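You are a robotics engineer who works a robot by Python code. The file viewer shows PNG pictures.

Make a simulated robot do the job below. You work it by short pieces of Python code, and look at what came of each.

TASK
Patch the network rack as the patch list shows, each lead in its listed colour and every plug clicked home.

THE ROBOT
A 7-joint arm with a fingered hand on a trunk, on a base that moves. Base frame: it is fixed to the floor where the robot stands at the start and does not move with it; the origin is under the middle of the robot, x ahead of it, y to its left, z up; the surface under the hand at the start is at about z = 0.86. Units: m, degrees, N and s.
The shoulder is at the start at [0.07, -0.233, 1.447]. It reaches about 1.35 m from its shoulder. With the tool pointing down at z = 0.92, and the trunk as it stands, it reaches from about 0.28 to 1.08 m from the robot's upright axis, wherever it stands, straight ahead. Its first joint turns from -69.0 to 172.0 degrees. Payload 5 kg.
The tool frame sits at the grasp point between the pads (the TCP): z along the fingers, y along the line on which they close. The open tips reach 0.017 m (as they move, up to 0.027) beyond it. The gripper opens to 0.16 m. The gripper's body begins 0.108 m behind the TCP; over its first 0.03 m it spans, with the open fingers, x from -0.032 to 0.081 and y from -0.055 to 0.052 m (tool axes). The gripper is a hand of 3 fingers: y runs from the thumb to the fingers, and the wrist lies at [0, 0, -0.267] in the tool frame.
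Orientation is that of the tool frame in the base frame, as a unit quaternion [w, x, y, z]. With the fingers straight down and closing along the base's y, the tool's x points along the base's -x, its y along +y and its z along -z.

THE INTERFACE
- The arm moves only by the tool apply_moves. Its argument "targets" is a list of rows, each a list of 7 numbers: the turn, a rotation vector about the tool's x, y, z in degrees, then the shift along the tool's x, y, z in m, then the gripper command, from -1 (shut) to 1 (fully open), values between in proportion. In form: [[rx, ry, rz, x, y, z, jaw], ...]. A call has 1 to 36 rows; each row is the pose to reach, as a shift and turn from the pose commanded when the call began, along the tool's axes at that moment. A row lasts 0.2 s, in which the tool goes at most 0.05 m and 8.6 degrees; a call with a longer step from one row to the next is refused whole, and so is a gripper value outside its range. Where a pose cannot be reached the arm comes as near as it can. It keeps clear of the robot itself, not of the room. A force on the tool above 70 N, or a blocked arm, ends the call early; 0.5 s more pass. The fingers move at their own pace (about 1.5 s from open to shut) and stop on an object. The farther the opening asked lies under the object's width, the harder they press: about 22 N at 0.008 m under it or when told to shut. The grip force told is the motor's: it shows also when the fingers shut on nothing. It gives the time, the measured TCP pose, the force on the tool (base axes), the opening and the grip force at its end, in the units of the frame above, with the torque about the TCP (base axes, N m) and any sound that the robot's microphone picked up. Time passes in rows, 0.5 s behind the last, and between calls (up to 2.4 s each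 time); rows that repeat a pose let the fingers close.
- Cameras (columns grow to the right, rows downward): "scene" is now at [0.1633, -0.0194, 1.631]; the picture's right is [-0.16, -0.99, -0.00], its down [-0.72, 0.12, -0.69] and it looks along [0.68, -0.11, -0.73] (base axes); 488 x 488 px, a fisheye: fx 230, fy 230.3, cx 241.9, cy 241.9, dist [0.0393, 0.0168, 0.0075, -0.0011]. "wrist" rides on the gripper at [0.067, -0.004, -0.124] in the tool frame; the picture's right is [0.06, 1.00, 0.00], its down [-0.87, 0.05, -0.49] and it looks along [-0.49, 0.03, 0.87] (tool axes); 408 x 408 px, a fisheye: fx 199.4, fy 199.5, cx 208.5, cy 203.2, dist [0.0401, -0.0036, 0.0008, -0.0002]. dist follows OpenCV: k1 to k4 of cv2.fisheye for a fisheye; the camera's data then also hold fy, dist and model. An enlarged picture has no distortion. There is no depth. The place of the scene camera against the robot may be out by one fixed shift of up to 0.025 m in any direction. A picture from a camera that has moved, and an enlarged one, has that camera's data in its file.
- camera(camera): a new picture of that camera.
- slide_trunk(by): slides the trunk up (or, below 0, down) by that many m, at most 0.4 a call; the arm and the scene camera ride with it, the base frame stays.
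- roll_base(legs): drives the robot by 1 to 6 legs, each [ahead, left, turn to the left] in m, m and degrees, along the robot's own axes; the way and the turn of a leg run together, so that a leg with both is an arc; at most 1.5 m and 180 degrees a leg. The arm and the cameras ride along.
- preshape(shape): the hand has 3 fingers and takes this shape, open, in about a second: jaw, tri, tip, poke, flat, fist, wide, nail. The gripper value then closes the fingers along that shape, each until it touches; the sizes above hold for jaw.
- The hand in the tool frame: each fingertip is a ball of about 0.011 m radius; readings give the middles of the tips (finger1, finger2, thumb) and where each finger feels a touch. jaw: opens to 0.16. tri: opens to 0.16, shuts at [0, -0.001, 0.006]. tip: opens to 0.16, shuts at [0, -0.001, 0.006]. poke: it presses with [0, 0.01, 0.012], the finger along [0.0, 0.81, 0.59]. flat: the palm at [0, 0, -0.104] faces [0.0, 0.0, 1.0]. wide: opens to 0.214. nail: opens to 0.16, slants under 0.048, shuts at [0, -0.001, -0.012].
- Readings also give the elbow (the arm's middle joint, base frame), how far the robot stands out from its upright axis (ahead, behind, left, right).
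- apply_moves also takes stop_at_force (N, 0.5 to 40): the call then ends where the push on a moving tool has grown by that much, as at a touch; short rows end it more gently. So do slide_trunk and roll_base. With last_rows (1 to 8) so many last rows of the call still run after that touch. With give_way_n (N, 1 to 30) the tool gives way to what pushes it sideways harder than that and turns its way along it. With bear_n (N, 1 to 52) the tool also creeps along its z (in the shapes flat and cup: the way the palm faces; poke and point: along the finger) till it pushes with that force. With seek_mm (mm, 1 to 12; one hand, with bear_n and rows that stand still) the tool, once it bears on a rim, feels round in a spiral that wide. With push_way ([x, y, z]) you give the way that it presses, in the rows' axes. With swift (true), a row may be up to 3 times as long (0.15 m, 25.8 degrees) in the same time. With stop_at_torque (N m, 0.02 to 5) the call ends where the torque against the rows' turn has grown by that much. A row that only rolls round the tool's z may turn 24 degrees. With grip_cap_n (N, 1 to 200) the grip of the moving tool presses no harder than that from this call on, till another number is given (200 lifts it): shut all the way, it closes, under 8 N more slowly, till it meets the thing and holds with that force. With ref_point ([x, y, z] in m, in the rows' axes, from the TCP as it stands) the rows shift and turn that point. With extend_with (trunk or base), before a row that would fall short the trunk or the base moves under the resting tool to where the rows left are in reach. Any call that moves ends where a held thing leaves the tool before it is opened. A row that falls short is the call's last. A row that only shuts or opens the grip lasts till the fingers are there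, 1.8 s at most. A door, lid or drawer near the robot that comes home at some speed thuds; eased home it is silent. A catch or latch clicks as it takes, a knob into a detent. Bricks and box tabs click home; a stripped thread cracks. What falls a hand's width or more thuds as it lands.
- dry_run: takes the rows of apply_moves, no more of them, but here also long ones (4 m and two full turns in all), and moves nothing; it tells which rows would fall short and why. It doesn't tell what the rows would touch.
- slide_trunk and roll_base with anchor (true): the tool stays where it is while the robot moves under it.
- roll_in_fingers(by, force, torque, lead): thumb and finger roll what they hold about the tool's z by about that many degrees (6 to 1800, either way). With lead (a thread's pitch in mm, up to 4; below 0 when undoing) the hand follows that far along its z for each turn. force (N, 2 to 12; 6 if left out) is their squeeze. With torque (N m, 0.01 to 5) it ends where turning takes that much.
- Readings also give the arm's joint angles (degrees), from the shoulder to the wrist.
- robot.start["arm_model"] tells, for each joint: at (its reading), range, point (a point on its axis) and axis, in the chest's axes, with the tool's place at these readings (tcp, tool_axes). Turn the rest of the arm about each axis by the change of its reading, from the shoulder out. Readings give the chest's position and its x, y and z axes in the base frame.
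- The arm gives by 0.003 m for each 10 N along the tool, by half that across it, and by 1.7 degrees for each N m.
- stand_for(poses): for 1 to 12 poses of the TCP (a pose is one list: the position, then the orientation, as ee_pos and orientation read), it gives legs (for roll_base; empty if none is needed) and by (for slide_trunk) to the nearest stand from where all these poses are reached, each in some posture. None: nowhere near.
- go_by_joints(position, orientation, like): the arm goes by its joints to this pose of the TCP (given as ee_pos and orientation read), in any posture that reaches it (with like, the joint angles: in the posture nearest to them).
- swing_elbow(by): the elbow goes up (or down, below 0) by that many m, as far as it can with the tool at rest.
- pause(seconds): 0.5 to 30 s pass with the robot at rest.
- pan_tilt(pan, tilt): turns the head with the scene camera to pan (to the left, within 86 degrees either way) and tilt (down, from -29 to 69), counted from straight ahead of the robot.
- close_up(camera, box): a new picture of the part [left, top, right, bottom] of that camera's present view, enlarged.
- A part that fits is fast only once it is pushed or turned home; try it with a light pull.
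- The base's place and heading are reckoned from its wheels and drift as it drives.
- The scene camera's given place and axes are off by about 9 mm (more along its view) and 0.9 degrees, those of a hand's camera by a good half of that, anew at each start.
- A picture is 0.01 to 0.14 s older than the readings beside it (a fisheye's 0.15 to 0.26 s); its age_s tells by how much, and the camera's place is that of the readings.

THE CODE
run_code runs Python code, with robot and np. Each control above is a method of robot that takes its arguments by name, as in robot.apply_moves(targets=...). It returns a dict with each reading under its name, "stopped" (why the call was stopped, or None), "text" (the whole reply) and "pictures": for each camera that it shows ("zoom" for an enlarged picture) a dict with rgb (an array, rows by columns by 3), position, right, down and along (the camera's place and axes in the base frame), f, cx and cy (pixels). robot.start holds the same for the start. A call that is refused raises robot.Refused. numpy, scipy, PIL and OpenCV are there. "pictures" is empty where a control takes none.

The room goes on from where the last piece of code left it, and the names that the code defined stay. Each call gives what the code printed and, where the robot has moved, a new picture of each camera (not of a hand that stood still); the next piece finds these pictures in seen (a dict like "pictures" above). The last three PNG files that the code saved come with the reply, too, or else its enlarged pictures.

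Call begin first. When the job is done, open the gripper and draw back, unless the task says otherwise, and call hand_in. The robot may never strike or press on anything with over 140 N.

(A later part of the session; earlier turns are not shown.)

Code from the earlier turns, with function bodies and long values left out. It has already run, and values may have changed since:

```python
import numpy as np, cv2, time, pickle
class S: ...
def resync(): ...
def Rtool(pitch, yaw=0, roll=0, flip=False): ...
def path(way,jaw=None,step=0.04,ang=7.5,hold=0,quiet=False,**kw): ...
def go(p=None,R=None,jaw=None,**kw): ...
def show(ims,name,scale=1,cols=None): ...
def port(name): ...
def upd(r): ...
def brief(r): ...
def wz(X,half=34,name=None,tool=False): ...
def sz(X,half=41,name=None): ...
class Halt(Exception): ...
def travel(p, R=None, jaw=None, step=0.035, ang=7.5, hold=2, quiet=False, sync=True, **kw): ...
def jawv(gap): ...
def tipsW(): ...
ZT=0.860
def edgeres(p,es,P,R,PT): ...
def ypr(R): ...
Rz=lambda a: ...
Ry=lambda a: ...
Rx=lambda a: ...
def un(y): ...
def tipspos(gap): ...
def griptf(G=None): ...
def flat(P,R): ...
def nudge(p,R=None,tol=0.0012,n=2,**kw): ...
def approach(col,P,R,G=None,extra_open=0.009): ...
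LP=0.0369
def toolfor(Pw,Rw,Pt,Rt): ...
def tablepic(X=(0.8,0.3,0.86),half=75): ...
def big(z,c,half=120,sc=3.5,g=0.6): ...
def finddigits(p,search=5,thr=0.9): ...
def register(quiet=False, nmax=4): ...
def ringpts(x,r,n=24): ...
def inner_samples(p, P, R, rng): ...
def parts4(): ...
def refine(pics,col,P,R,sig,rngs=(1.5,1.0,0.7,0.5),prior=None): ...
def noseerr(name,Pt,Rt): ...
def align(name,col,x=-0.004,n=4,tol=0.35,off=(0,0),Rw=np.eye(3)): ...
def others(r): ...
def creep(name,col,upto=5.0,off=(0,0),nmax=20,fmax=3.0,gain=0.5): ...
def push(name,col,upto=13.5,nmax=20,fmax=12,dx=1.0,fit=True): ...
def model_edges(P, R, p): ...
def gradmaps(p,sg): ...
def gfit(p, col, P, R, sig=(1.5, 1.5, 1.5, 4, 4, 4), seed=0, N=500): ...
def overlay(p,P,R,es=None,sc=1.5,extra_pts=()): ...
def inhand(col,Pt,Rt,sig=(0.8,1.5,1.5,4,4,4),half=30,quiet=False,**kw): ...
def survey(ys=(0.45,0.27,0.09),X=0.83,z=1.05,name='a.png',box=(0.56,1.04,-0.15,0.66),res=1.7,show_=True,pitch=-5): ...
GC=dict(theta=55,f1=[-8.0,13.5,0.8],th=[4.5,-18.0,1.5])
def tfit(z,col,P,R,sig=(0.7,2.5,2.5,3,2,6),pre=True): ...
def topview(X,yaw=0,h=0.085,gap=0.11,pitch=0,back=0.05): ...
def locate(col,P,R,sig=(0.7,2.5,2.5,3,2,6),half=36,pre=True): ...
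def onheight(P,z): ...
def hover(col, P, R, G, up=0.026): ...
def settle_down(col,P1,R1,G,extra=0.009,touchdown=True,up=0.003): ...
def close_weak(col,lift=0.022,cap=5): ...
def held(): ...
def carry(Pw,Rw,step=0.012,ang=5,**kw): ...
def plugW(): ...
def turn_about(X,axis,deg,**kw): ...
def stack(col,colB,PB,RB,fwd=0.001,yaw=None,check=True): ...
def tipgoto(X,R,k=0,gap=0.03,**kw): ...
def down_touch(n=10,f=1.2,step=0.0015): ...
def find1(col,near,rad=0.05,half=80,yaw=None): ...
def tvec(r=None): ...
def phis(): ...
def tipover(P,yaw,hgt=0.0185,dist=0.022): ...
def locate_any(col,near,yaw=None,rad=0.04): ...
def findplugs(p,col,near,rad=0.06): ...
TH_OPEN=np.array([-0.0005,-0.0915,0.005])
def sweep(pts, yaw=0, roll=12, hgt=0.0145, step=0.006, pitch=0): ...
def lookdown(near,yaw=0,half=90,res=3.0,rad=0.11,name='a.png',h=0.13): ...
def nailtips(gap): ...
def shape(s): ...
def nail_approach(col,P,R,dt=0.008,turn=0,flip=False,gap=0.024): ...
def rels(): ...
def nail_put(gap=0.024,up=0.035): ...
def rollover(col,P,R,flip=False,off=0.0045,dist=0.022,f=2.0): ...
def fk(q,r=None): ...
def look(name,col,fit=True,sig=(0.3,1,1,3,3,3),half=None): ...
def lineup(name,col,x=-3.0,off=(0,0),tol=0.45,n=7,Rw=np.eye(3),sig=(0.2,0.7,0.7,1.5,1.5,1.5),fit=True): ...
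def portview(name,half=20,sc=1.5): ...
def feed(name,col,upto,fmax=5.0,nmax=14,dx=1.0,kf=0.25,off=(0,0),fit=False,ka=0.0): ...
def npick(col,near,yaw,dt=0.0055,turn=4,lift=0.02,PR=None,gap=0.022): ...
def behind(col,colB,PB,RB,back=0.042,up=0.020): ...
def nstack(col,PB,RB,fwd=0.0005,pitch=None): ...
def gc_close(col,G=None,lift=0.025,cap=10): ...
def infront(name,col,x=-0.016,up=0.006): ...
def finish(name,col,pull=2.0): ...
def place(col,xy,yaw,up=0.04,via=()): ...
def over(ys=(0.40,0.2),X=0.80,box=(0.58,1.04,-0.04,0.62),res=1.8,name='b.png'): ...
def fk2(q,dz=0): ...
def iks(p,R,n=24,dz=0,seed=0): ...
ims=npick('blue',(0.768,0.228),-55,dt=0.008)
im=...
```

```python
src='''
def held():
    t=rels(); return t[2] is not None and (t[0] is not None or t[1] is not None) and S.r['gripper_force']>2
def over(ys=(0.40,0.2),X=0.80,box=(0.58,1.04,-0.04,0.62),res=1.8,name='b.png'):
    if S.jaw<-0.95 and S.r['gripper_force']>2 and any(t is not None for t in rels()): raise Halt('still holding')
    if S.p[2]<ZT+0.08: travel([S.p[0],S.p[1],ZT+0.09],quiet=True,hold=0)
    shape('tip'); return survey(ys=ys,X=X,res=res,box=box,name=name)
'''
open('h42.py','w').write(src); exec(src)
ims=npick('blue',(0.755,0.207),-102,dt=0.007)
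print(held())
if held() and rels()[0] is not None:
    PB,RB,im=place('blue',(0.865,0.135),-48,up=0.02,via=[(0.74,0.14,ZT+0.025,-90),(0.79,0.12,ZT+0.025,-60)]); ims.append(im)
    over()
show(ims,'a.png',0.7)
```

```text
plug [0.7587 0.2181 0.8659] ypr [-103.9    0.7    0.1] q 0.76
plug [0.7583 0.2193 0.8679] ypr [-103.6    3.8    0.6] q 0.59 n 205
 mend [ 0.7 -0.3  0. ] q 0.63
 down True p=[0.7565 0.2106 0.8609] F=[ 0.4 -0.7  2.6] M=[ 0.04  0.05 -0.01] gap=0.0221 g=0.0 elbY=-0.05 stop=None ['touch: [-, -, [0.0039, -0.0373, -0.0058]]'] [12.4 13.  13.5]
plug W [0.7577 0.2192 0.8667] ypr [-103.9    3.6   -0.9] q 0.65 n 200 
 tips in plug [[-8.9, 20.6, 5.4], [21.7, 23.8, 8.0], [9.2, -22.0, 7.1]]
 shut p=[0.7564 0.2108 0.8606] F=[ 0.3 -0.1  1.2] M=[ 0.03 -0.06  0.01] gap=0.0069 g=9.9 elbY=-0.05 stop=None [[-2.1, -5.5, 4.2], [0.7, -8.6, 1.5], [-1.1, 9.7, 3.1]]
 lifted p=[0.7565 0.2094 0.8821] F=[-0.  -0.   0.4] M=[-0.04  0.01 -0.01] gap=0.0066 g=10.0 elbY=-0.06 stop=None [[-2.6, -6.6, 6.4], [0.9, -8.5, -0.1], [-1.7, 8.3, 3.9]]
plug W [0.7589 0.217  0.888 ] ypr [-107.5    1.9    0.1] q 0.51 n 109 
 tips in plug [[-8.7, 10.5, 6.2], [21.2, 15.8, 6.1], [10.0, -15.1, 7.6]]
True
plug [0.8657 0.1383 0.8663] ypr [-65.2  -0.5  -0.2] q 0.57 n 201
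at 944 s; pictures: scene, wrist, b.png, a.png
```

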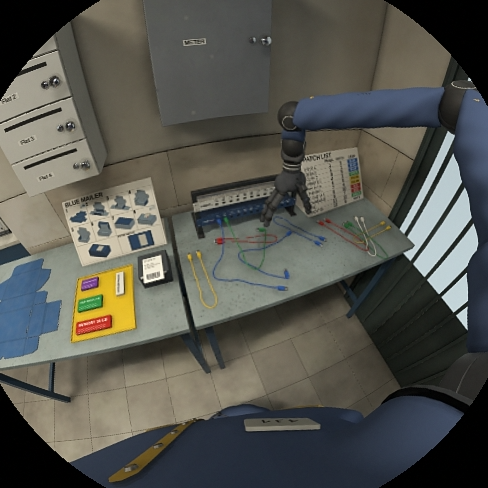

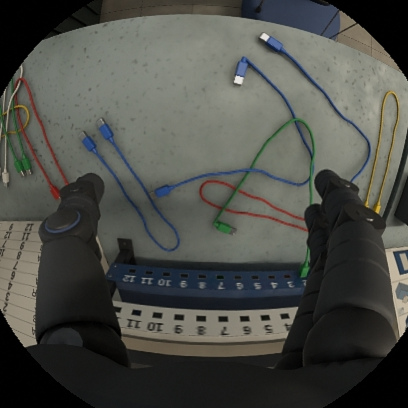

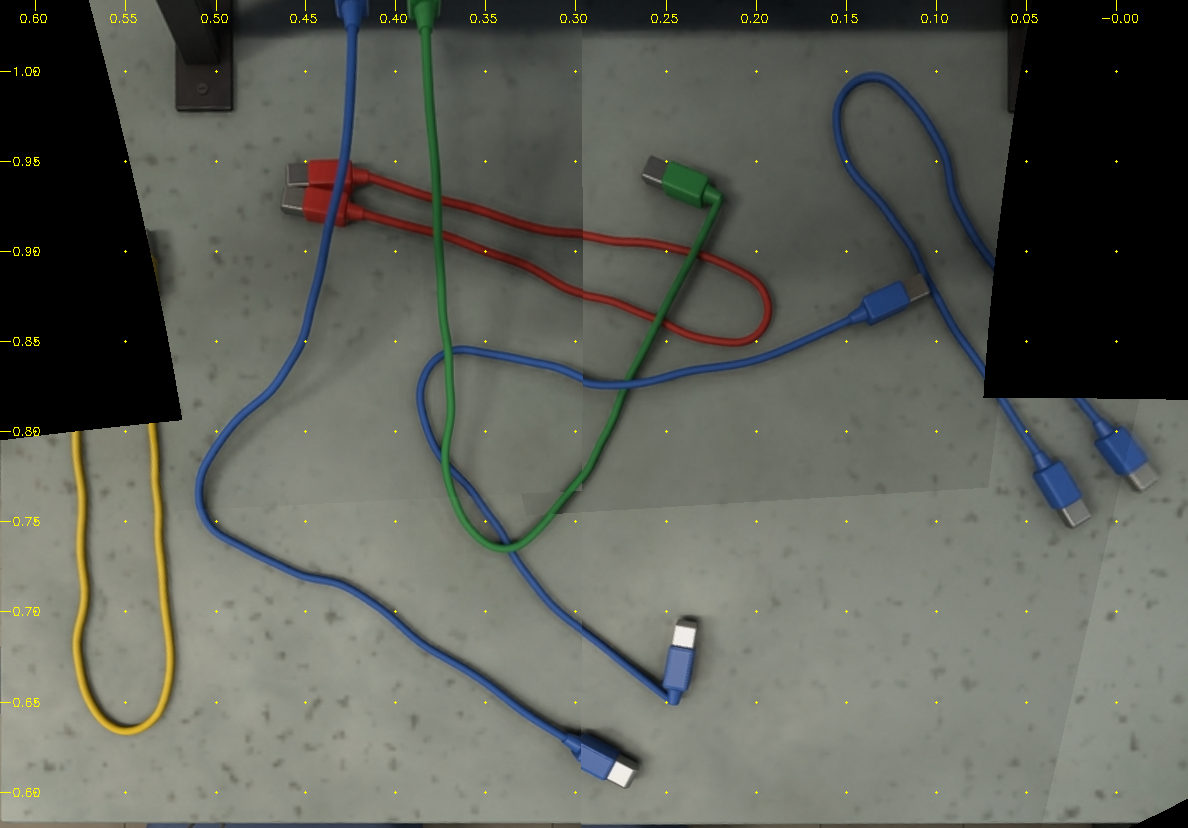

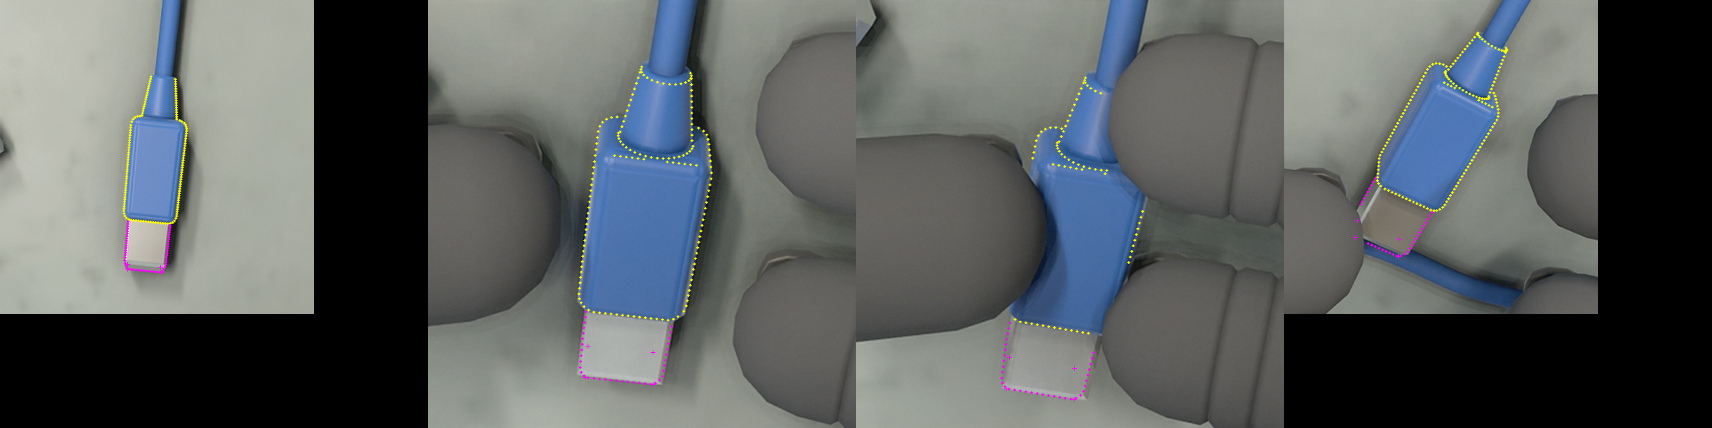

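```python
topview((0.668,0.243),-10); P,R,im=locate_any('blue',(0.668,0.243),-10)
show([im,wz(P,70)],'a.png')
```

```text
plug [0.6596 0.2439 0.8662] ypr [-10.2   0.1   1.5] q 0.66
at 946 s; pictures: scene, wrist, a.png
```

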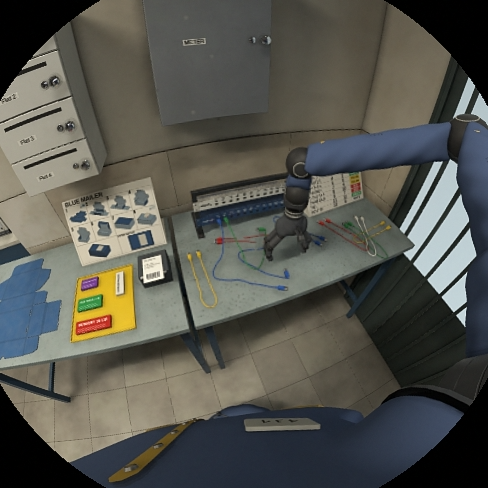

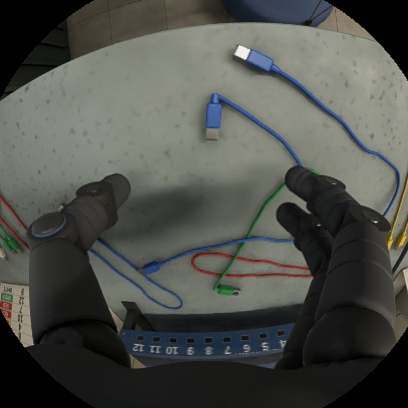

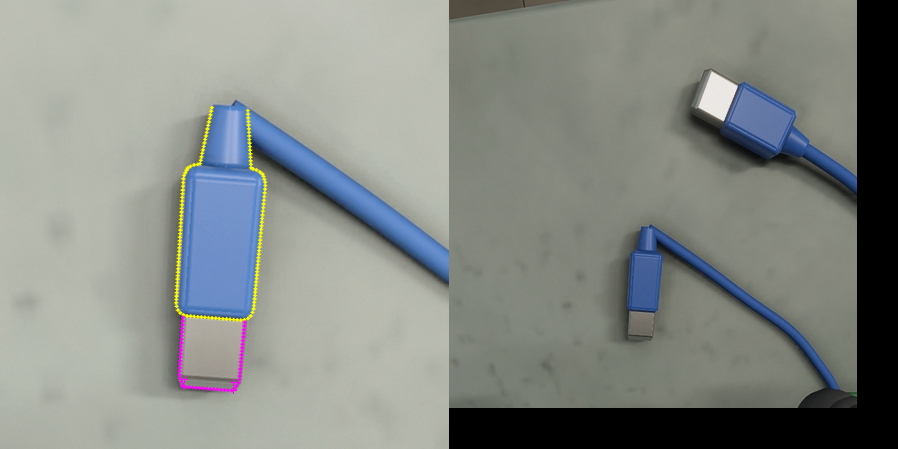

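```python
Rl=Rz(ypr(R)[0]); J=P-Rl@[0.009,0,0]
arc=lambda a,r=0.036: (J+Rz(a)@[r,0,0])[:2]
Rw=Rtool(0,yaw=0)@Rx(-12)
if (Rw@[0,1,0])[2]<0: Rw=Rtool(0,yaw=0)@Rx(12)
tp=lambda xy,h: np.array([xy[0],xy[1],ZT+h])-Rw@TH_OPEN
travel(tp(arc(22),0.06),Rw,jaw=1,quiet=True); nudge(tp(arc(22),0.028),Rw); go(tp(arc(22),0.0135),step=0.005,hold=2,quiet=True)
ims=[]; print(tipsW()[2],S.F)
for a in (10,-5,-25):
    r=go(tp(arc(a),0.0135),step=0.003,hold=2,quiet=True); print(a,np.round(tipsW()[2],4),rels(),np.round(S.F,1)); ims.append(wz(J+[0.01,0,0],50))
go(S.cp+[0,0,0.04],step=0.01,hold=3,quiet=True); ims.append(wz(J+[0.01,0,0],50))
show(ims,'a.png',0.9)
```

```text
[0.6834 0.2593 0.8722] [ 0.3689 -0.0944 -0.27  ]
10 [0.685  0.2515 0.8734] [None, None, None] [ 0.1 -0.4  0. ]
-5 [0.6856 0.2422 0.873 ] [None, None, None] [-0.1 -0.2  0.2]
-25 [0.6818 0.2307 0.872 ] [None, None, None] [-0.5 -0.2  0.5]
at 955 s; pictures: scene, wrist, a.png
```

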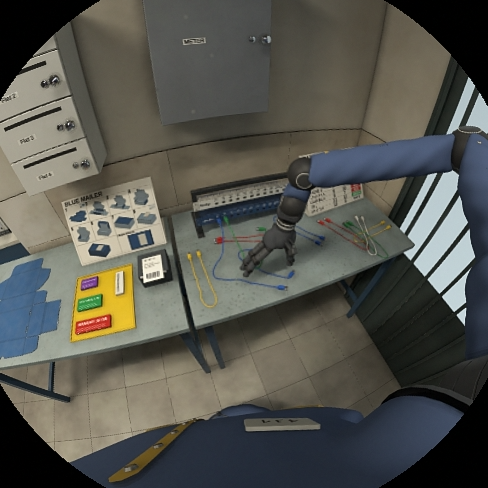

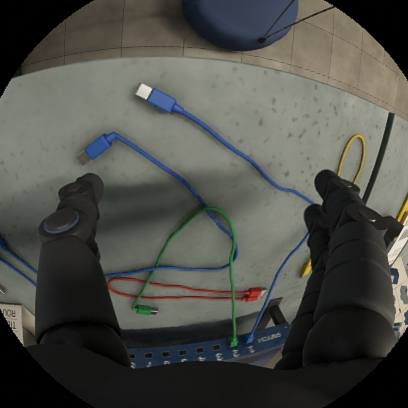

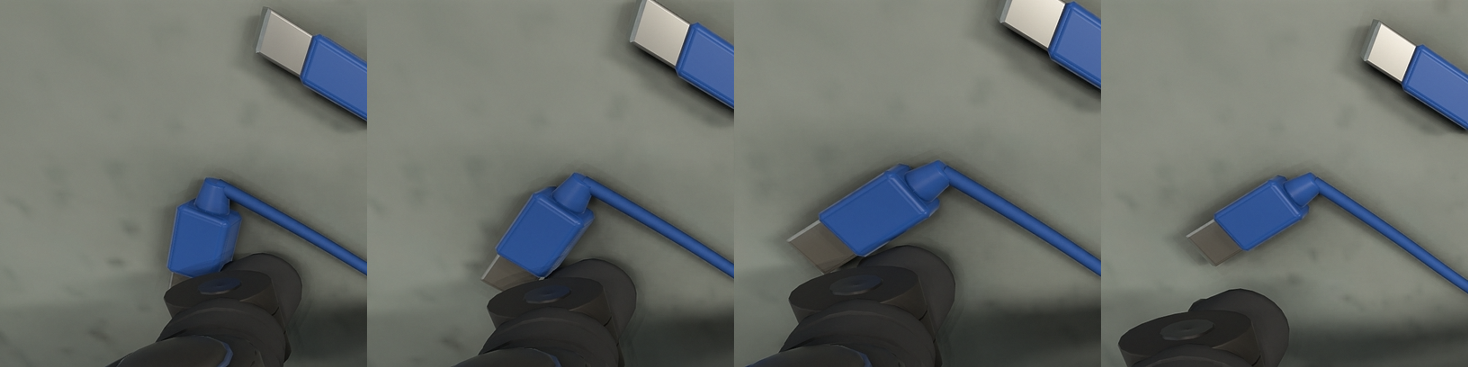

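```python
src='''
def swing(P,yaw0,yaw1,hy=0,r=0.036,hgt=0.0135):
    # turns a loose plug about its cable joint by pushing its nose with the thumb
    J=np.array(P)-Rz(yaw0)@[0.009,0,0]; sg=np.sign(yaw1-yaw0); arc=lambda a: (J+Rz(a)@[r,0,0])[:2]
    Rw=Rtool(0,yaw=hy)@Rx(-12)
    if (Rw@[0,1,0])[2]<0: Rw=Rtool(0,yaw=hy)@Rx(12)
    tp=lambda xy,h: np.array([xy[0],xy[1],ZT+h])-Rw@TH_OPEN
    a0=yaw0-sg*36; a1=yaw1-sg*28
    if S.p[2]<ZT+0.06: travel([S.p[0],S.p[1],ZT+0.07],quiet=True,hold=0)
    travel(tp(arc(a0),0.05),Rw,jaw=1,quiet=True); nudge(tp(arc(a0),0.028),Rw); go(tp(arc(a0),hgt),step=0.005,hold=1,quiet=True)
    path([(tp(arc(a),hgt),None) for a in np.linspace(a0,a1,max(2,int(abs(a1-a0)/6)))[1:]],step=0.005,hold=2,quiet=True)
    go(S.cp+[0,0,0.04],step=0.012,quiet=True); return J+Rz(yaw1)@[0.02,0,0]
'''
open('h43.py','w').write(src); exec(src)
topview((0.665,0.225),-55); P,R,im0=locate_any('blue',(0.663,0.228),-55)
c=swing(P,ypr(R)[0],-115)
ims=npick('blue',c,-115,dt=0.0065)
print(held(),rels())
show([im0]+ims,'a.png',0.7)
```

```text
plug [0.6542 0.2391 0.8655] ypr [-59.6   0.6   0.6] q 0.65
plug [0.6479 0.2374 0.8657] ypr [-127.8    0.1   -0.4] q 0.74
p=[0.6378 0.2126 0.9299] F=[0.3 0.4 0. ] M=[-0.02  0.03 -0.03] gap=0.1095 g=0.1 elbY=-0.12 stop=None ['out of reach, approached as far as the arm can: row 2 (row 2: joint 5, 7 at its end (1 is at the shoulder); short by 0.022 m and 3.0 degrees)']
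Traceback (most recent call last):
  File "code119", line 17, in <module>
    ims=npick('blue',c,-115,dt=0.0065)
Halt: fell short
at 972 s; pictures: scene, wrist, 1899_zoom.png, 1911_zoom.png, 1912_zoom.png
```

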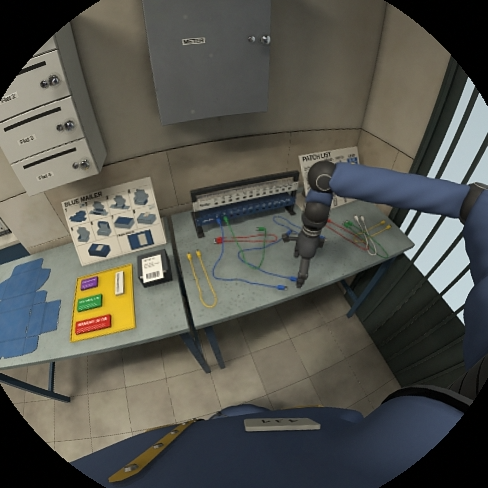

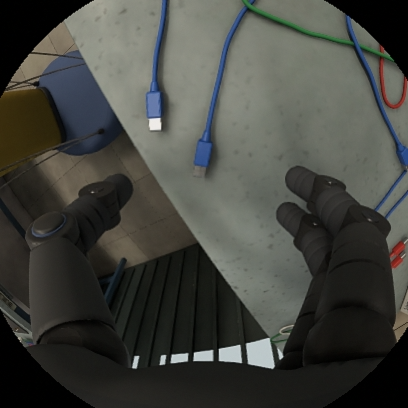

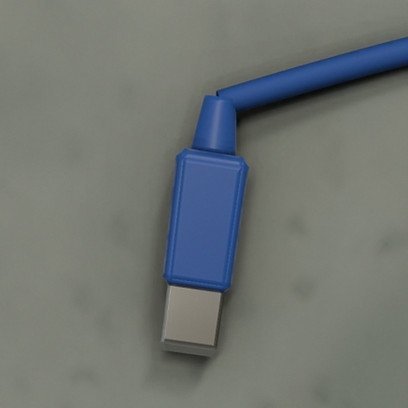

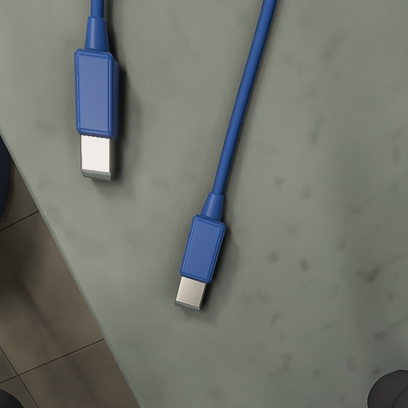

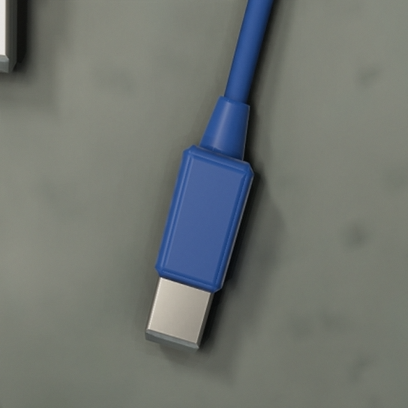

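```python
print(S.r['joint angles'],S.elbow)
upd(robot.swing_elbow(by=-0.12)); resync(); print(S.r['joint angles'],S.elbow,S.r["joints allow a turn about the tool's z of"])
P=np.array([0.6479,0.2374,ZT+0.0062]); R=Rz(-127.8)
ims=npick('blue',None,None,dt=0.0065,turn=10,PR=(P,R))
print(held(),rels(),S.r['joint angles'])
show(ims,'a.png',0.7)
```

```text
[77.7, 55.1, -90.7, 118.8, -83.6, -11.2, 173.4] [ 0.3729 -0.1167  1.3442]
Traceback (most recent call last):
  File "code120", line 2, in <module>
    upd(robot.swing_elbow(by=-0.12)); resync(); print(S.r['joint angles'],S.elbow,S.r["joints allow a turn about the tool's z of"])
                                                                                  ~~~^^^^^^^^^^^^^^^^^^^^^^^^^^^^^^^^^^^^^^^^^^^^^
KeyError: "joints allow a turn about the tool's z of"
at 973 s; pictures: scene, wrist
```

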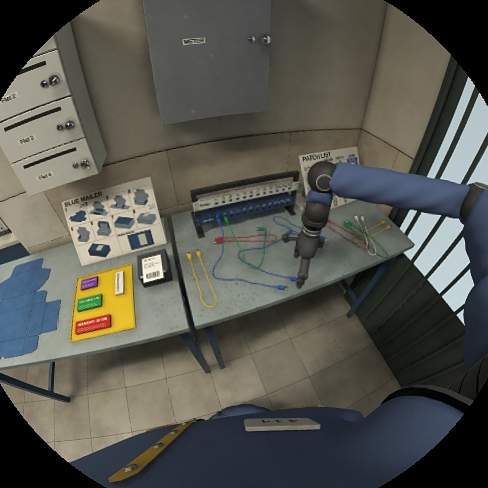

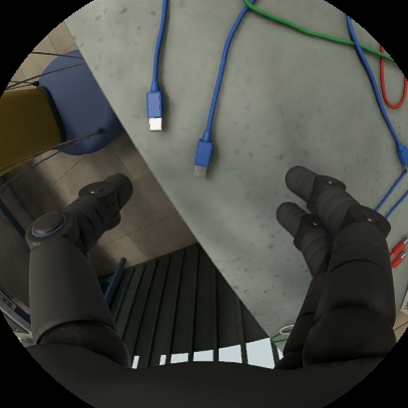

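```python
src='''
def yawto(yaw,p=None):
    # turns the upright hand to this heading by the way that joint 7 allows
    cur=ypr(S.R@Rtool(0).T)[0]; cur=cur+360 if cur<-135 else cur; yaw=(yaw+125)%360-125
    n=int(abs(yaw-cur)//100); p0=S.p.copy(); p=p0 if p is None else np.array(p)
    for k in range(1,n+1): travel(p0+(p-p0)*k/(n+1),Rtool(0,yaw=cur+(yaw-cur)*k/(n+1)),quiet=True,hold=0)
def npick(col,near,yaw,dt=0.0065,turn=7,lift=0.02,PR=None,gap=0.022,flip=None):
    ims=[]; yaw=ypr(PR[1])[0] if PR is not None else yaw
    if flip is None: flip=not(-110<(yaw+180)%360-180<150)
    if S.p[2]<ZT+0.07: travel([S.p[0],S.p[1],ZT+0.075],quiet=True,hold=0)
    yawto(yaw+180*flip)
    if PR is None:
        shape('tip'); topview(near,yaw+180*flip); P,R,im=locate_any(col,near,yaw); ims.append(im)
    else: P,R=PR
    if abs(ypr(R)[2])>50: print('on its side'); S.PR=(P,R); return ims
    ims+=nail_approach(col,P,R,dt=dt,turn=-turn if flip else turn,gap=gap,flip=flip)[1:]
    r=go(jaw=-1,hold=3,grip_cap_n=10,quiet=True); print(' shut',brief(r),rels())
    r=go(S.cp+[0,0,lift],step=0.007,hold=2,quiet=True); print(' lifted',brief(r),rels())
    Rt=S.R.T@Rz(ypr(S.R@S.Rt)[0]); S.Pt,S.Rt,im,z=inhand(col,S.Pt,Rt,sig=(0.7,2,2,4,4,4),half=40); ims.append(im)
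    return ims
'''
open('h44.py','w').write(src); exec(src)
ims=npick('blue',(0.641,0.228),-128)
print(held(),rels(),S.r['joint angles'])
show(ims,'a.png',0.7)
```

```text
plug [0.6471 0.2355 0.8657] ypr [-127.9    0.3    1.1] q 0.74
plug [0.646  0.238  0.8676] ypr [-127.5    2.1    2.4] q 0.72 n 162
 mend [0.2 1.7 0. ] q 0.74
 down True p=[0.6439 0.233  0.8676] F=[-1.4 -2.7  9.2] M=[0.3  0.02 0.06] gap=0.0210 g=0.2 elbY=-0.08 stop=None ['touch: [-, [-0.0176, 0.022, -0.0029], -]'] [19.3 20.2 20.4]
plug W [0.6474 0.238  0.8678] ypr [-127.7    1.     0.6] q 0.77 n 161 
 tips in plug [[18.4, -22.2, 12.0], [-11.4, -17.2, 12.3], [9.5, 23.1, 12.5]]
 shut p=[0.6434 0.2328 0.8643] F=[-1.6 -0.9  6.6] M=[ 0.14 -0.01  0.04] gap=0.0063 g=4.6 elbY=-0.08 stop=None [[-1.5, -8.7, 4.7], [1.2, 2.1, 7.3], [1.5, 9.5, 7.0]]
 lifted p=[0.6431 0.2337 0.8844] F=[-0.5 -0.1  0.4] M=[0. 0. 0.] gap=0.0046 g=4.4 elbY=-0.09 stop=None [[-5.2, -7.0, 7.3], None, [5.9, 9.5, 11.0]]
plug W [0.6452 0.2383 0.883 ] ypr [-123.9   -3.    -0.1] q 0.64 n 92 
 tips in plug [[17.6, -15.2, 10.8], [-10.8, -7.7, 14.6], [9.7, 16.7, 13.7]]
True [[-5.2, -7.0, 7.3], None, [5.9, 9.5, 11.0]] [93.6, 48.5, -119.4, 117.3, -65.0, -10.1, 10.8]
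at 991 s; pictures: scene, wrist, a.png
```

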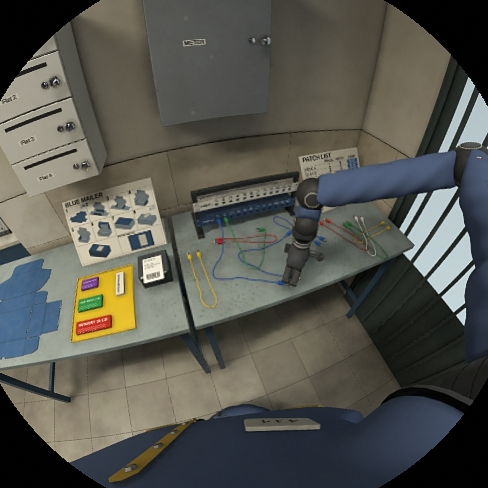

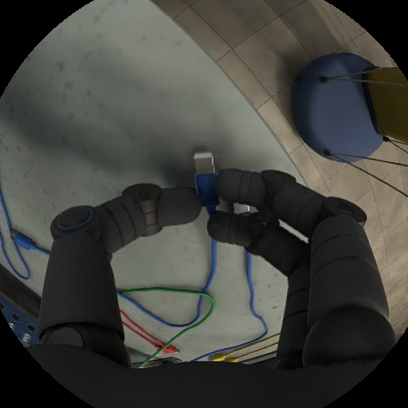

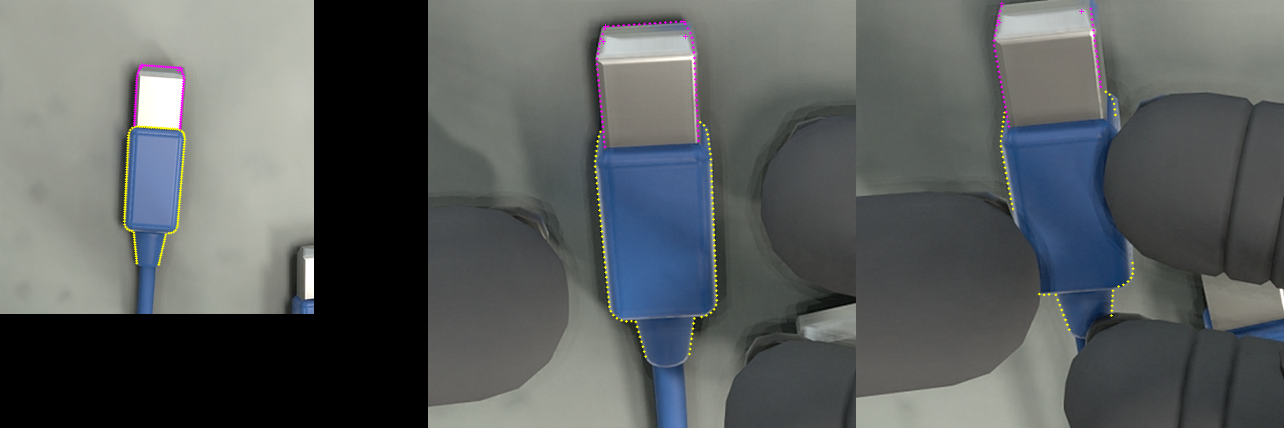

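```python
Pw,Rw=plugW()
carry(np.array([0.675,0.205,ZT+0.014]),Rz(-120),step=0.012); print(held(),rels())
nail_put(gap=0.024,up=0.035)
ims=npick('blue',(0.669,0.195),-122)
print(held(),rels(),S.r['joint angles'])
show(ims,'a.png',0.7)
```

```text
True [[-4.8, -7.7, 8.0], None, [5.8, 9.2, 10.5]]
plug [0.675  0.2024 0.8657] ypr [-119.5    0.3    1.3] q 0.74
plug [0.6745 0.2034 0.8668] ypr [-119.1    0.2    1.1] q 0.72 n 162
 mend [-0.5 -1.2  0. ] q 0.77
 down True p=[0.6728 0.2004 0.8588] F=[ 0.  -1.   4.1] M=[-0.01 -0.02 -0.01] gap=0.0225 g=0.0 elbY=-0.09 stop=None ['touch: [-, [-0.0139, 0.0186, -0.0018], [-0.0006, -0.0214, -0.0019]]'] [10.5 10.7 12.2]
plug W [0.6747 0.2045 0.8674] ypr [-119.     1.3    0.7] q 0.75 n 142 
 tips in plug [[16.4, -23.1, 3.7], [-13.0, -19.3, 3.3], [7.8, 21.7, 4.7]]
 shut p=[0.6727 0.2006 0.8587] F=[-0.6  0.2  3.8] M=[0.03 0.02 0.05] gap=0.0079 g=9.9 elbY=-0.08 stop=None [[-1.1, -6.8, 2.8], [1.6, -4.3, 5.9], [1.7, 9.2, 1.4]]
 lifted p=[0.6715 0.1977 0.876 ] F=[ 0.1 -0.1  0. ] M=[-0.   -0.02  0.01] gap=0.0071 g=9.8 elbY=-0.09 stop=None [[-1.7, -9.4, -0.1], [2.5, -9.2, 2.7], [2.6, 9.8, 3.0]]
plug W [0.6732 0.2014 0.8845] ypr [-119.     0.3    1.4] q 0.68 n 94 
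 tips in plug [[17.1, -16.7, 3.6], [-12.9, -10.3, 4.1], [6.3, 17.3, 5.6]]
True [[-1.7, -9.4, -0.1], [2.5, -9.2, 2.7], [2.6, 9.8, 3.0]] [93.9, 49.3, -120.2, 112.3, -63.7, -7.9, -2.7]
at 1016 s; pictures: scene, wrist, a.png
```

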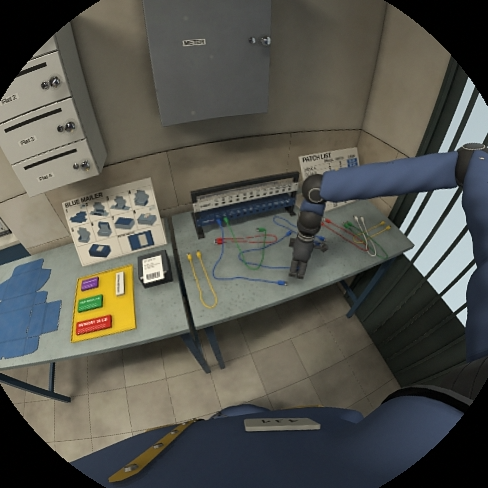

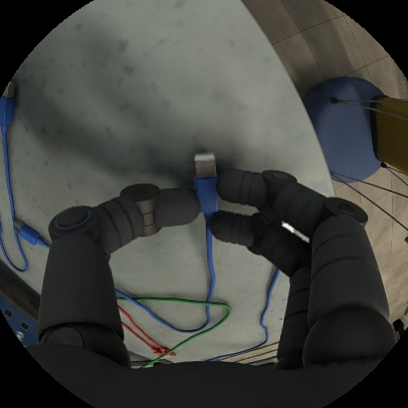

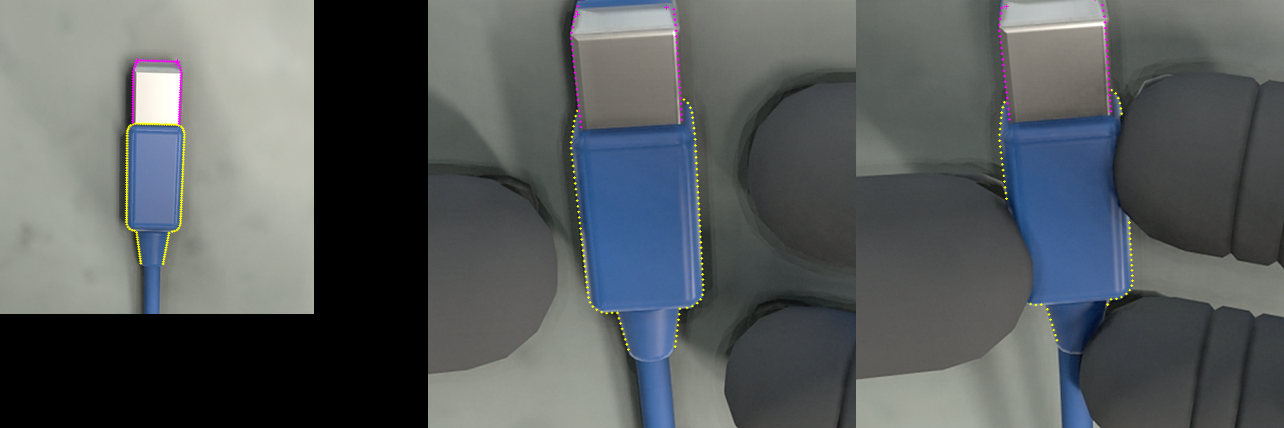

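```python
carry(np.array([0.74,0.17,ZT+0.03]),Rz(-95),step=0.015,hold=0); carry(np.array([0.82,0.19,ZT+0.03]),Rz(-65),step=0.015)
P1,R1,im=locate_any('blue',(0.872,0.128),-65)
show([im,sz((0.82,0.22,ZT),45)],'a.png',1.3)
```

```text
plug [0.8604 0.1549 0.8669] ypr [-76.1   0.4  -1.2] q 0.74
at 1028 s; pictures: scene, wrist, a.png
```

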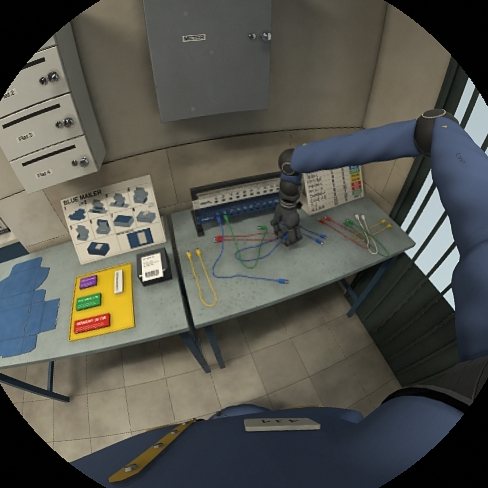

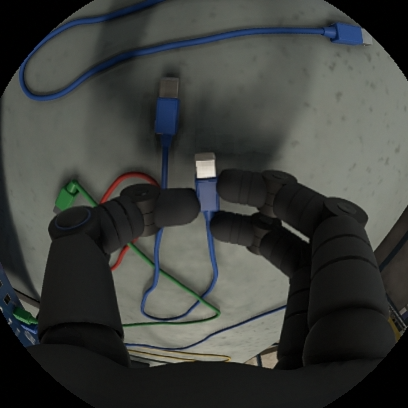

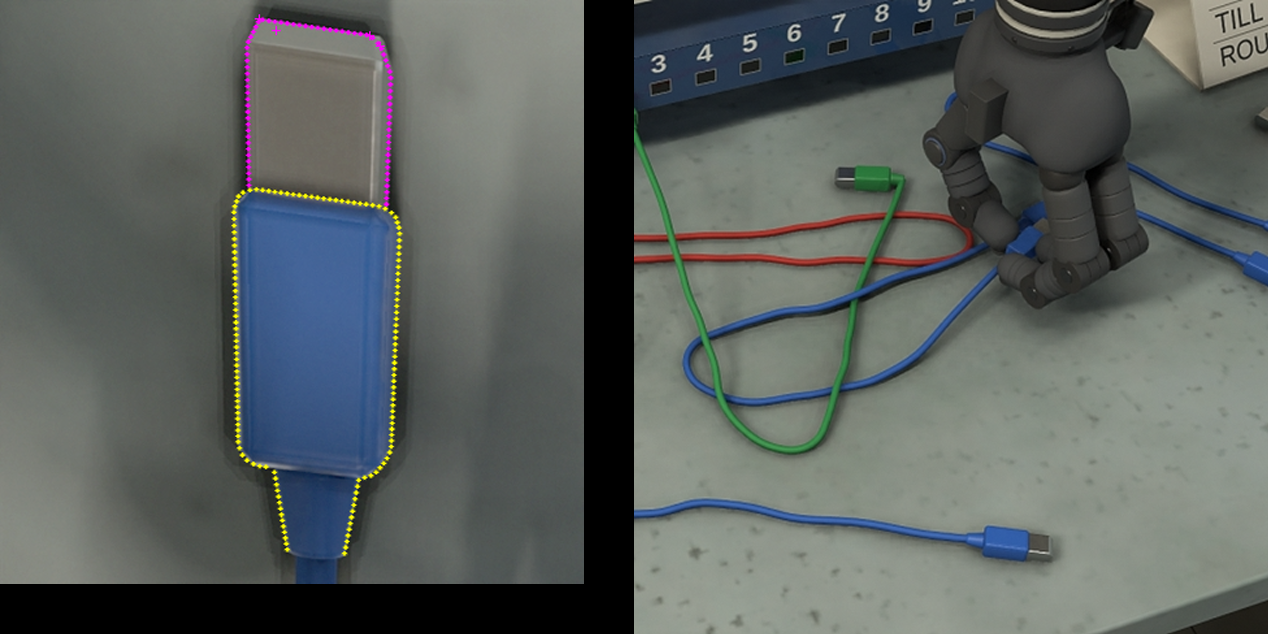

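```python
src='''
def nstack(col,PB,RB,fwd=0.0005,pitch=None,yaw=None):
    a=ypr(RB); pitch=float(np.clip(a[1]*0.8,0,6)) if pitch is None else pitch; yaw=a[0] if yaw is None else yaw
    Rw=Rz(yaw)@Ry(pitch); top=np.array([PB[0],PB[1],ZT+0.018+0.024*np.sin(np.radians(pitch))])+Rz(a[0])@[0.011,0,0]+Rz(yaw)@[fwd-0.011,0,0]
    p,R=toolfor(top+[0,0,0.007],Rw,S.Pt,S.Rt); resync(); go(p,R,step=0.008,ang=3,hold=2,quiet=True)
    d=p-S.p; d[2]=0; go(S.cp+0.7*d+[0,0,-0.004],hold=2,quiet=True)
    ok=down_touch(7,0.9,0.0012); print(' down',ok,brief(S.r),'plug',np.round((plugW()[0]-top)*1000,1))
    a=wz(S.Pt+S.Rt@[0.01,0,0],40,tool=True); Pw,Rw2=plugW()
    go(jaw=jawv(0.020),hold=3,quiet=True)
    go(S.cp+[0,0,0.03],step=0.008,hold=2,quiet=True)
    P1,R1,im=locate(col,top,Rw,sig=(1.0,2,2,4,3,5),pre=False); P1,R1,im=locate(col,P1,R1,sig=(1.0,2,2,4,3,5),pre=False); print(' on top',np.round((P1-top)*1000,1))
    return onheight(P1,top[2]),R1,[a['rgb'],im]
'''
open('h45.py','w').write(src); exec(src)
PB,RB,i2=behind('blue','blue',onheight(P1,ZT+0.0062),Rz(ypr(R1)[0]))
P,R,ims=nstack('blue',PB,RB,yaw=max(ypr(RB)[0],-64))
show(i2+ims+[sz(P,25)],'a.png',0.8,5)
```

```text
plug W [0.8517 0.197  0.8866] ypr [-76.8  -0.4   1.5] q 0.65 n 94 
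 tips in plug [[16.8, -16.5, 4.0], [-13.0, -9.0, 4.2], [5.6, 17.4, 5.2]]
plug [0.858  0.158  0.8672] ypr [-78.1  -2.3   0.7] q 0.21 n 182
plug [0.8571 0.1617 0.8673] ypr [-77.8  -4.8   1.1] q 0.32 n 177
 pedestal shift [-7.5 -1.7  0. ]
 down True p=[0.8565 0.1574 0.8723] F=[-0.5 -0.4  1.1] M=[-0.   -0.03  0.  ] gap=0.0070 g=10.4 elbY=0.01 stop=None plug [0.3 0.  2.6]
plug [0.8553 0.1613 0.8782] ypr [-67.5   0.4  -0.2] q 0.65 n 158
plug [0.8553 0.1613 0.8782] ypr [-67.6   0.5  -0.1] q 0.65 n 162
 on top [0.5 0.7 0.2]
at 1040 s; pictures: scene, wrist
```

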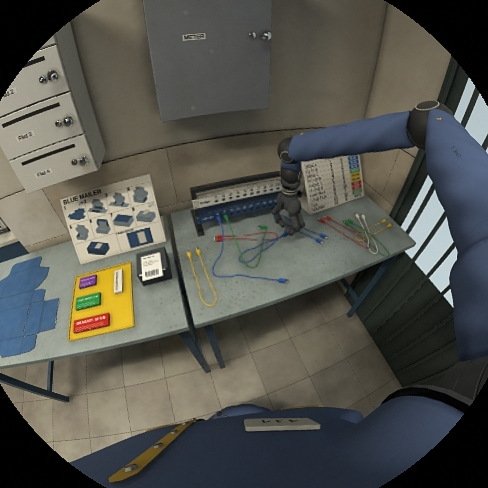

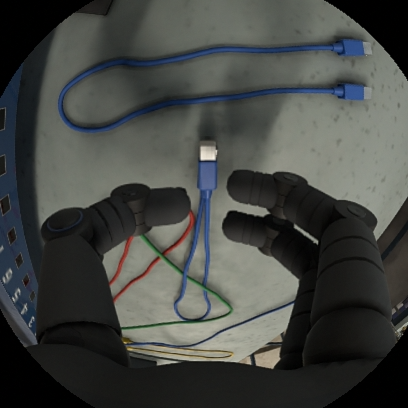

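```python
src='''
def regrip(col,P,R):
    go(S.cp+[0,0,0.03],step=0.012,quiet=True); shape('tip'); yaw=ypr(R)[0]
    yawto(max(yaw+10,-50)); travel(S.p,Rtool(0,yaw=max(yaw+10,-50)),jaw=jawv(0.06),quiet=True,hold=0)
    P1,R1,im=hover(col,P,R,GC)
    if abs(P1[2]-P[2])>0.004: raise Halt('plug not on the stand?')
    im2=settle_down(col,P1,R1,GC,touchdown=False); return [im,im2]
'''
open('h46.py','w').write(src); exec(src)
a=ims[1]
ims=regrip('blue',P,R); print(S.r['joint angles'])
show([a]+ims,'a.png',0.9,3)
```

```text
plug [0.854  0.1629 0.8796] ypr [-67.7  -1.7   0.8] q 0.50 n 167
 hover shift [-0.  -0.2  0.8]
 tips [[-5.7, 20.1, 3.1], [6.6, -21.6, 1.8]] mend [-2.2 -1.5 -1.3] F [ 0.3 -0.1  0.4] [] q 0.52
plug W [0.8549 0.161  0.8783] ypr [-68.1  -2.8   0.1] q 0.54 n 165 
 tips in plug [[-8.0, 18.8, 1.7], [12.3, 11.8, 23.0], [4.6, -22.9, 0.1]]
 F [-0.1  0.1  0.1] []
[90.8, 24.8, -131.8, 102.4, -82.3, -56.4, 156.0]
at 1056 s; pictures: scene, wrist, a.png
```

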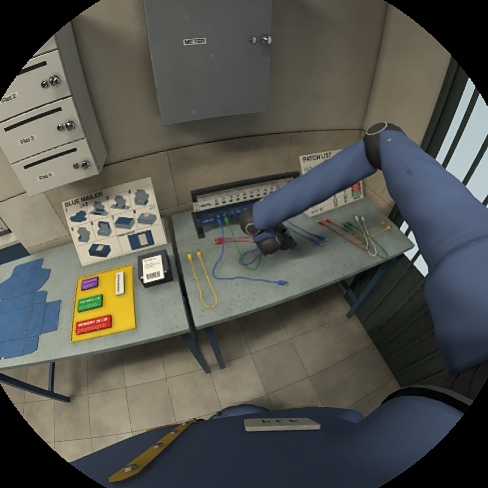

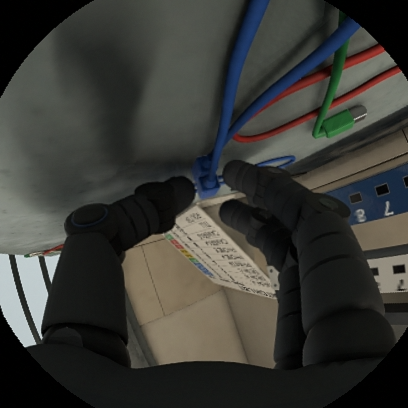

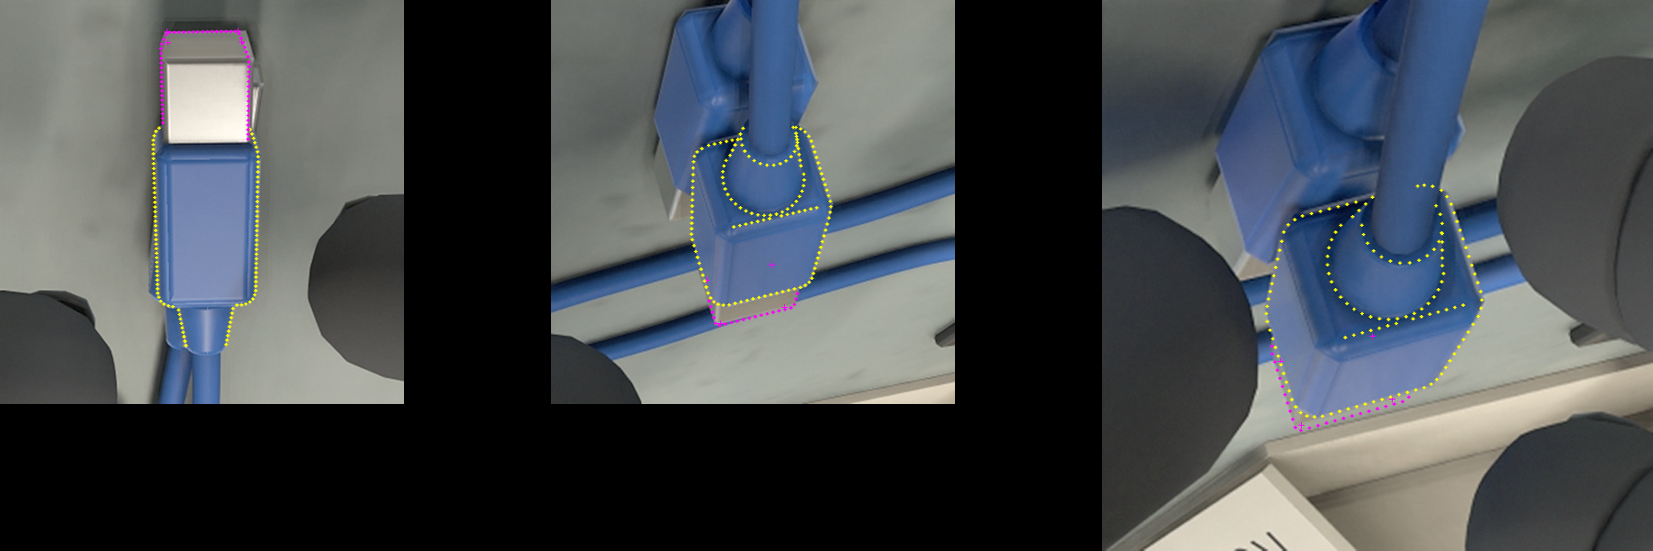

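```python
src='''
I3=np.eye(3)
def infront(name,col,x=-0.016,up=0.006,via=()):
    T=port(name)-[LP-x,0,0]; Pw,Rw=plugW()
    for v in via: carry(np.array(v[:3]),Rz(v[3]),step=0.015,hold=0)
    Pw,Rw=plugW(); carry(np.array([min(Pw[0],T[0]-0.012),Pw[1],max(Pw[2],T[2]+up)]),I3,step=0.012,hold=0)
    carry(T+[-0.012,-0.012,up],I3,step=0.015,hold=0); carry(T,I3,step=0.008)
    if not held(): raise Halt('plug lost')
    e=look(name,col,sig=(0.3,1.5,1.5,3,3,3)); print(' front',np.round(e,1),ypr(S.R@S.Rt),brief(S.r),rels(),'q %.2f'%S.fit['q'])
def gripok():
    t=(S.tips-S.Pt)@S.Rt*1000; ok=-9<t[0,0]<-3 and abs(t[0,2])<3 and -1<t[2,0]<7 and abs(t[2,2])<3 and S.fit['q']>0.42 and held()
    if not ok: print('grip doubtful',np.round(t,1).tolist(),S.fit['q'])
    return ok
def insert(name,col,off=(0,0.8)):
    ims=[]; go(jaw=jawv(0.001),hold=1,grip_cap_n=15,quiet=True)
    ok=lineup(name,col,x=-3,off=off); ims.append(S.im)
    if not gripok(): return 'grip',ims
    res=feed(name,col,upto=5.0,fmax=6.5,off=off,fit=True,ka=0.15); e=noseerr(name,S.Pt,S.Rt)
    if e[0]<3.3 or np.abs(ypr(S.R@S.Rt)[:2]).max()>5: ims.append(S.im); return 'stuck',ims
    if res!='snap': res=feed(name,col,upto=14.0,fmax=17,off=off,fit=True,ka=0.15,nmax=18)
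    ims.append(S.im)
    if res!='snap': return res,ims
    ok=finish(name,col); ims.append(S.im); return ('done' if ok else 'no hold'),ims
'''
open('h47.py','w').write(src); exec(src)
ims=gc_close('blue')[1:]
if gripok():
    infront('S3','blue'); res,i2=insert('S3','blue'); ims+=i2; print(res)
show(ims,'a.png',0.75,4)
```

```text
before [[-8.0, 18.8, 1.7], [12.3, 11.8, 23.0], [4.6, -22.9, 0.1]]
 shut p=[0.8498 0.1606 0.8889] F=[0.4 0.2 0.2] M=[-0.   -0.03  0.  ] gap=0.0007 g=10.0 elbY=0.08 stop=None [[-4.1, -6.8, 0.8], [5.9, -2.1, 10.9], [3.1, 8.1, 4.3]]
plug W [0.8567 0.1621 0.8789] ypr [-65.1  -4.3  -7.8] q 0.63 n 69 
 tips in plug [[-6.4, 11.4, 2.0], [12.2, -7.8, 19.0], [2.2, -17.2, 1.7]]
 lifted p=[0.848  0.1608 0.9142] F=[-0.2 -0.1  0.4] M=[-0.03 -0.01  0.01] gap=0.0007 g=9.7 elbY=0.07 stop=None [[-4.1, -6.0, 1.8], [5.7, -2.5, 11.1], [3.2, 8.0, 4.7]]
plug W [0.8551 0.1623 0.9042] ypr [-64.7  -3.7  -8.9] q 0.54 n 68 
 tips in plug [[-6.4, 11.2, 2.2], [11.9, -8.3, 19.0], [2.0, -17.4, 1.4]]
 front [-15.6  -0.3   2. ] [ 0.3 -0.8 -2.8] p=[0.9466 0.3488 0.9389] F=[ 0.3  0.1 -0.6] M=[-0.02  0.01  0.  ] gap=0.0008 g=10.1 elbY=-0.05 stop=None [[-3.5, -5.7, 0.7], [5.7, -4.4, 6.6], [2.7, 8.2, 4.4]] q 0.58
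  line [-14.9   0.    1.3] [-0.3  0.7 -3.7] F [-0.1  0.   0.2] reg 16 q 0.66
  line [-5.  -0.7  0.6] [-0.1 -0.1 -0.4] F [0.  0.2 0.2] reg 10 q 0.69
  line [-4.3  0.8  0.3] [ 1.1 -0.1 -0.6] F [ 0.  -0.2  0. ] reg 10 q 0.65
  line [-3.4 -0.6  0.2] [ 0.4 -0.3 -0.7] F [ 0.  -0.3 -0.6] reg 10 q 0.70
  line [-3.1 -0.7  1.2] [ 0.1 -0.7 -1.3] F [-0.1 -0.1 -0.1] reg 11 q 0.70
  line [-2.6 -0.3  0.6] [ 0.  -0.5 -2. ] F [-0.4  0.4 -0.4] reg 10 q 0.69
  line [-2.7 -0.1  1.3] [-1.1 -0.6 -1. ] F [-0.   0.5 -0.4] reg 7 q 0.69
  line [-4.2 -0.2  0.5]
grip doubtful [[-5.0, 11.0, 3.1], [12.6, -12.3, 17.3], [2.3, -16.3, 0.8]] 0.6625830058668668
grip
at 1076 s; pictures: scene, wrist, a.png
```

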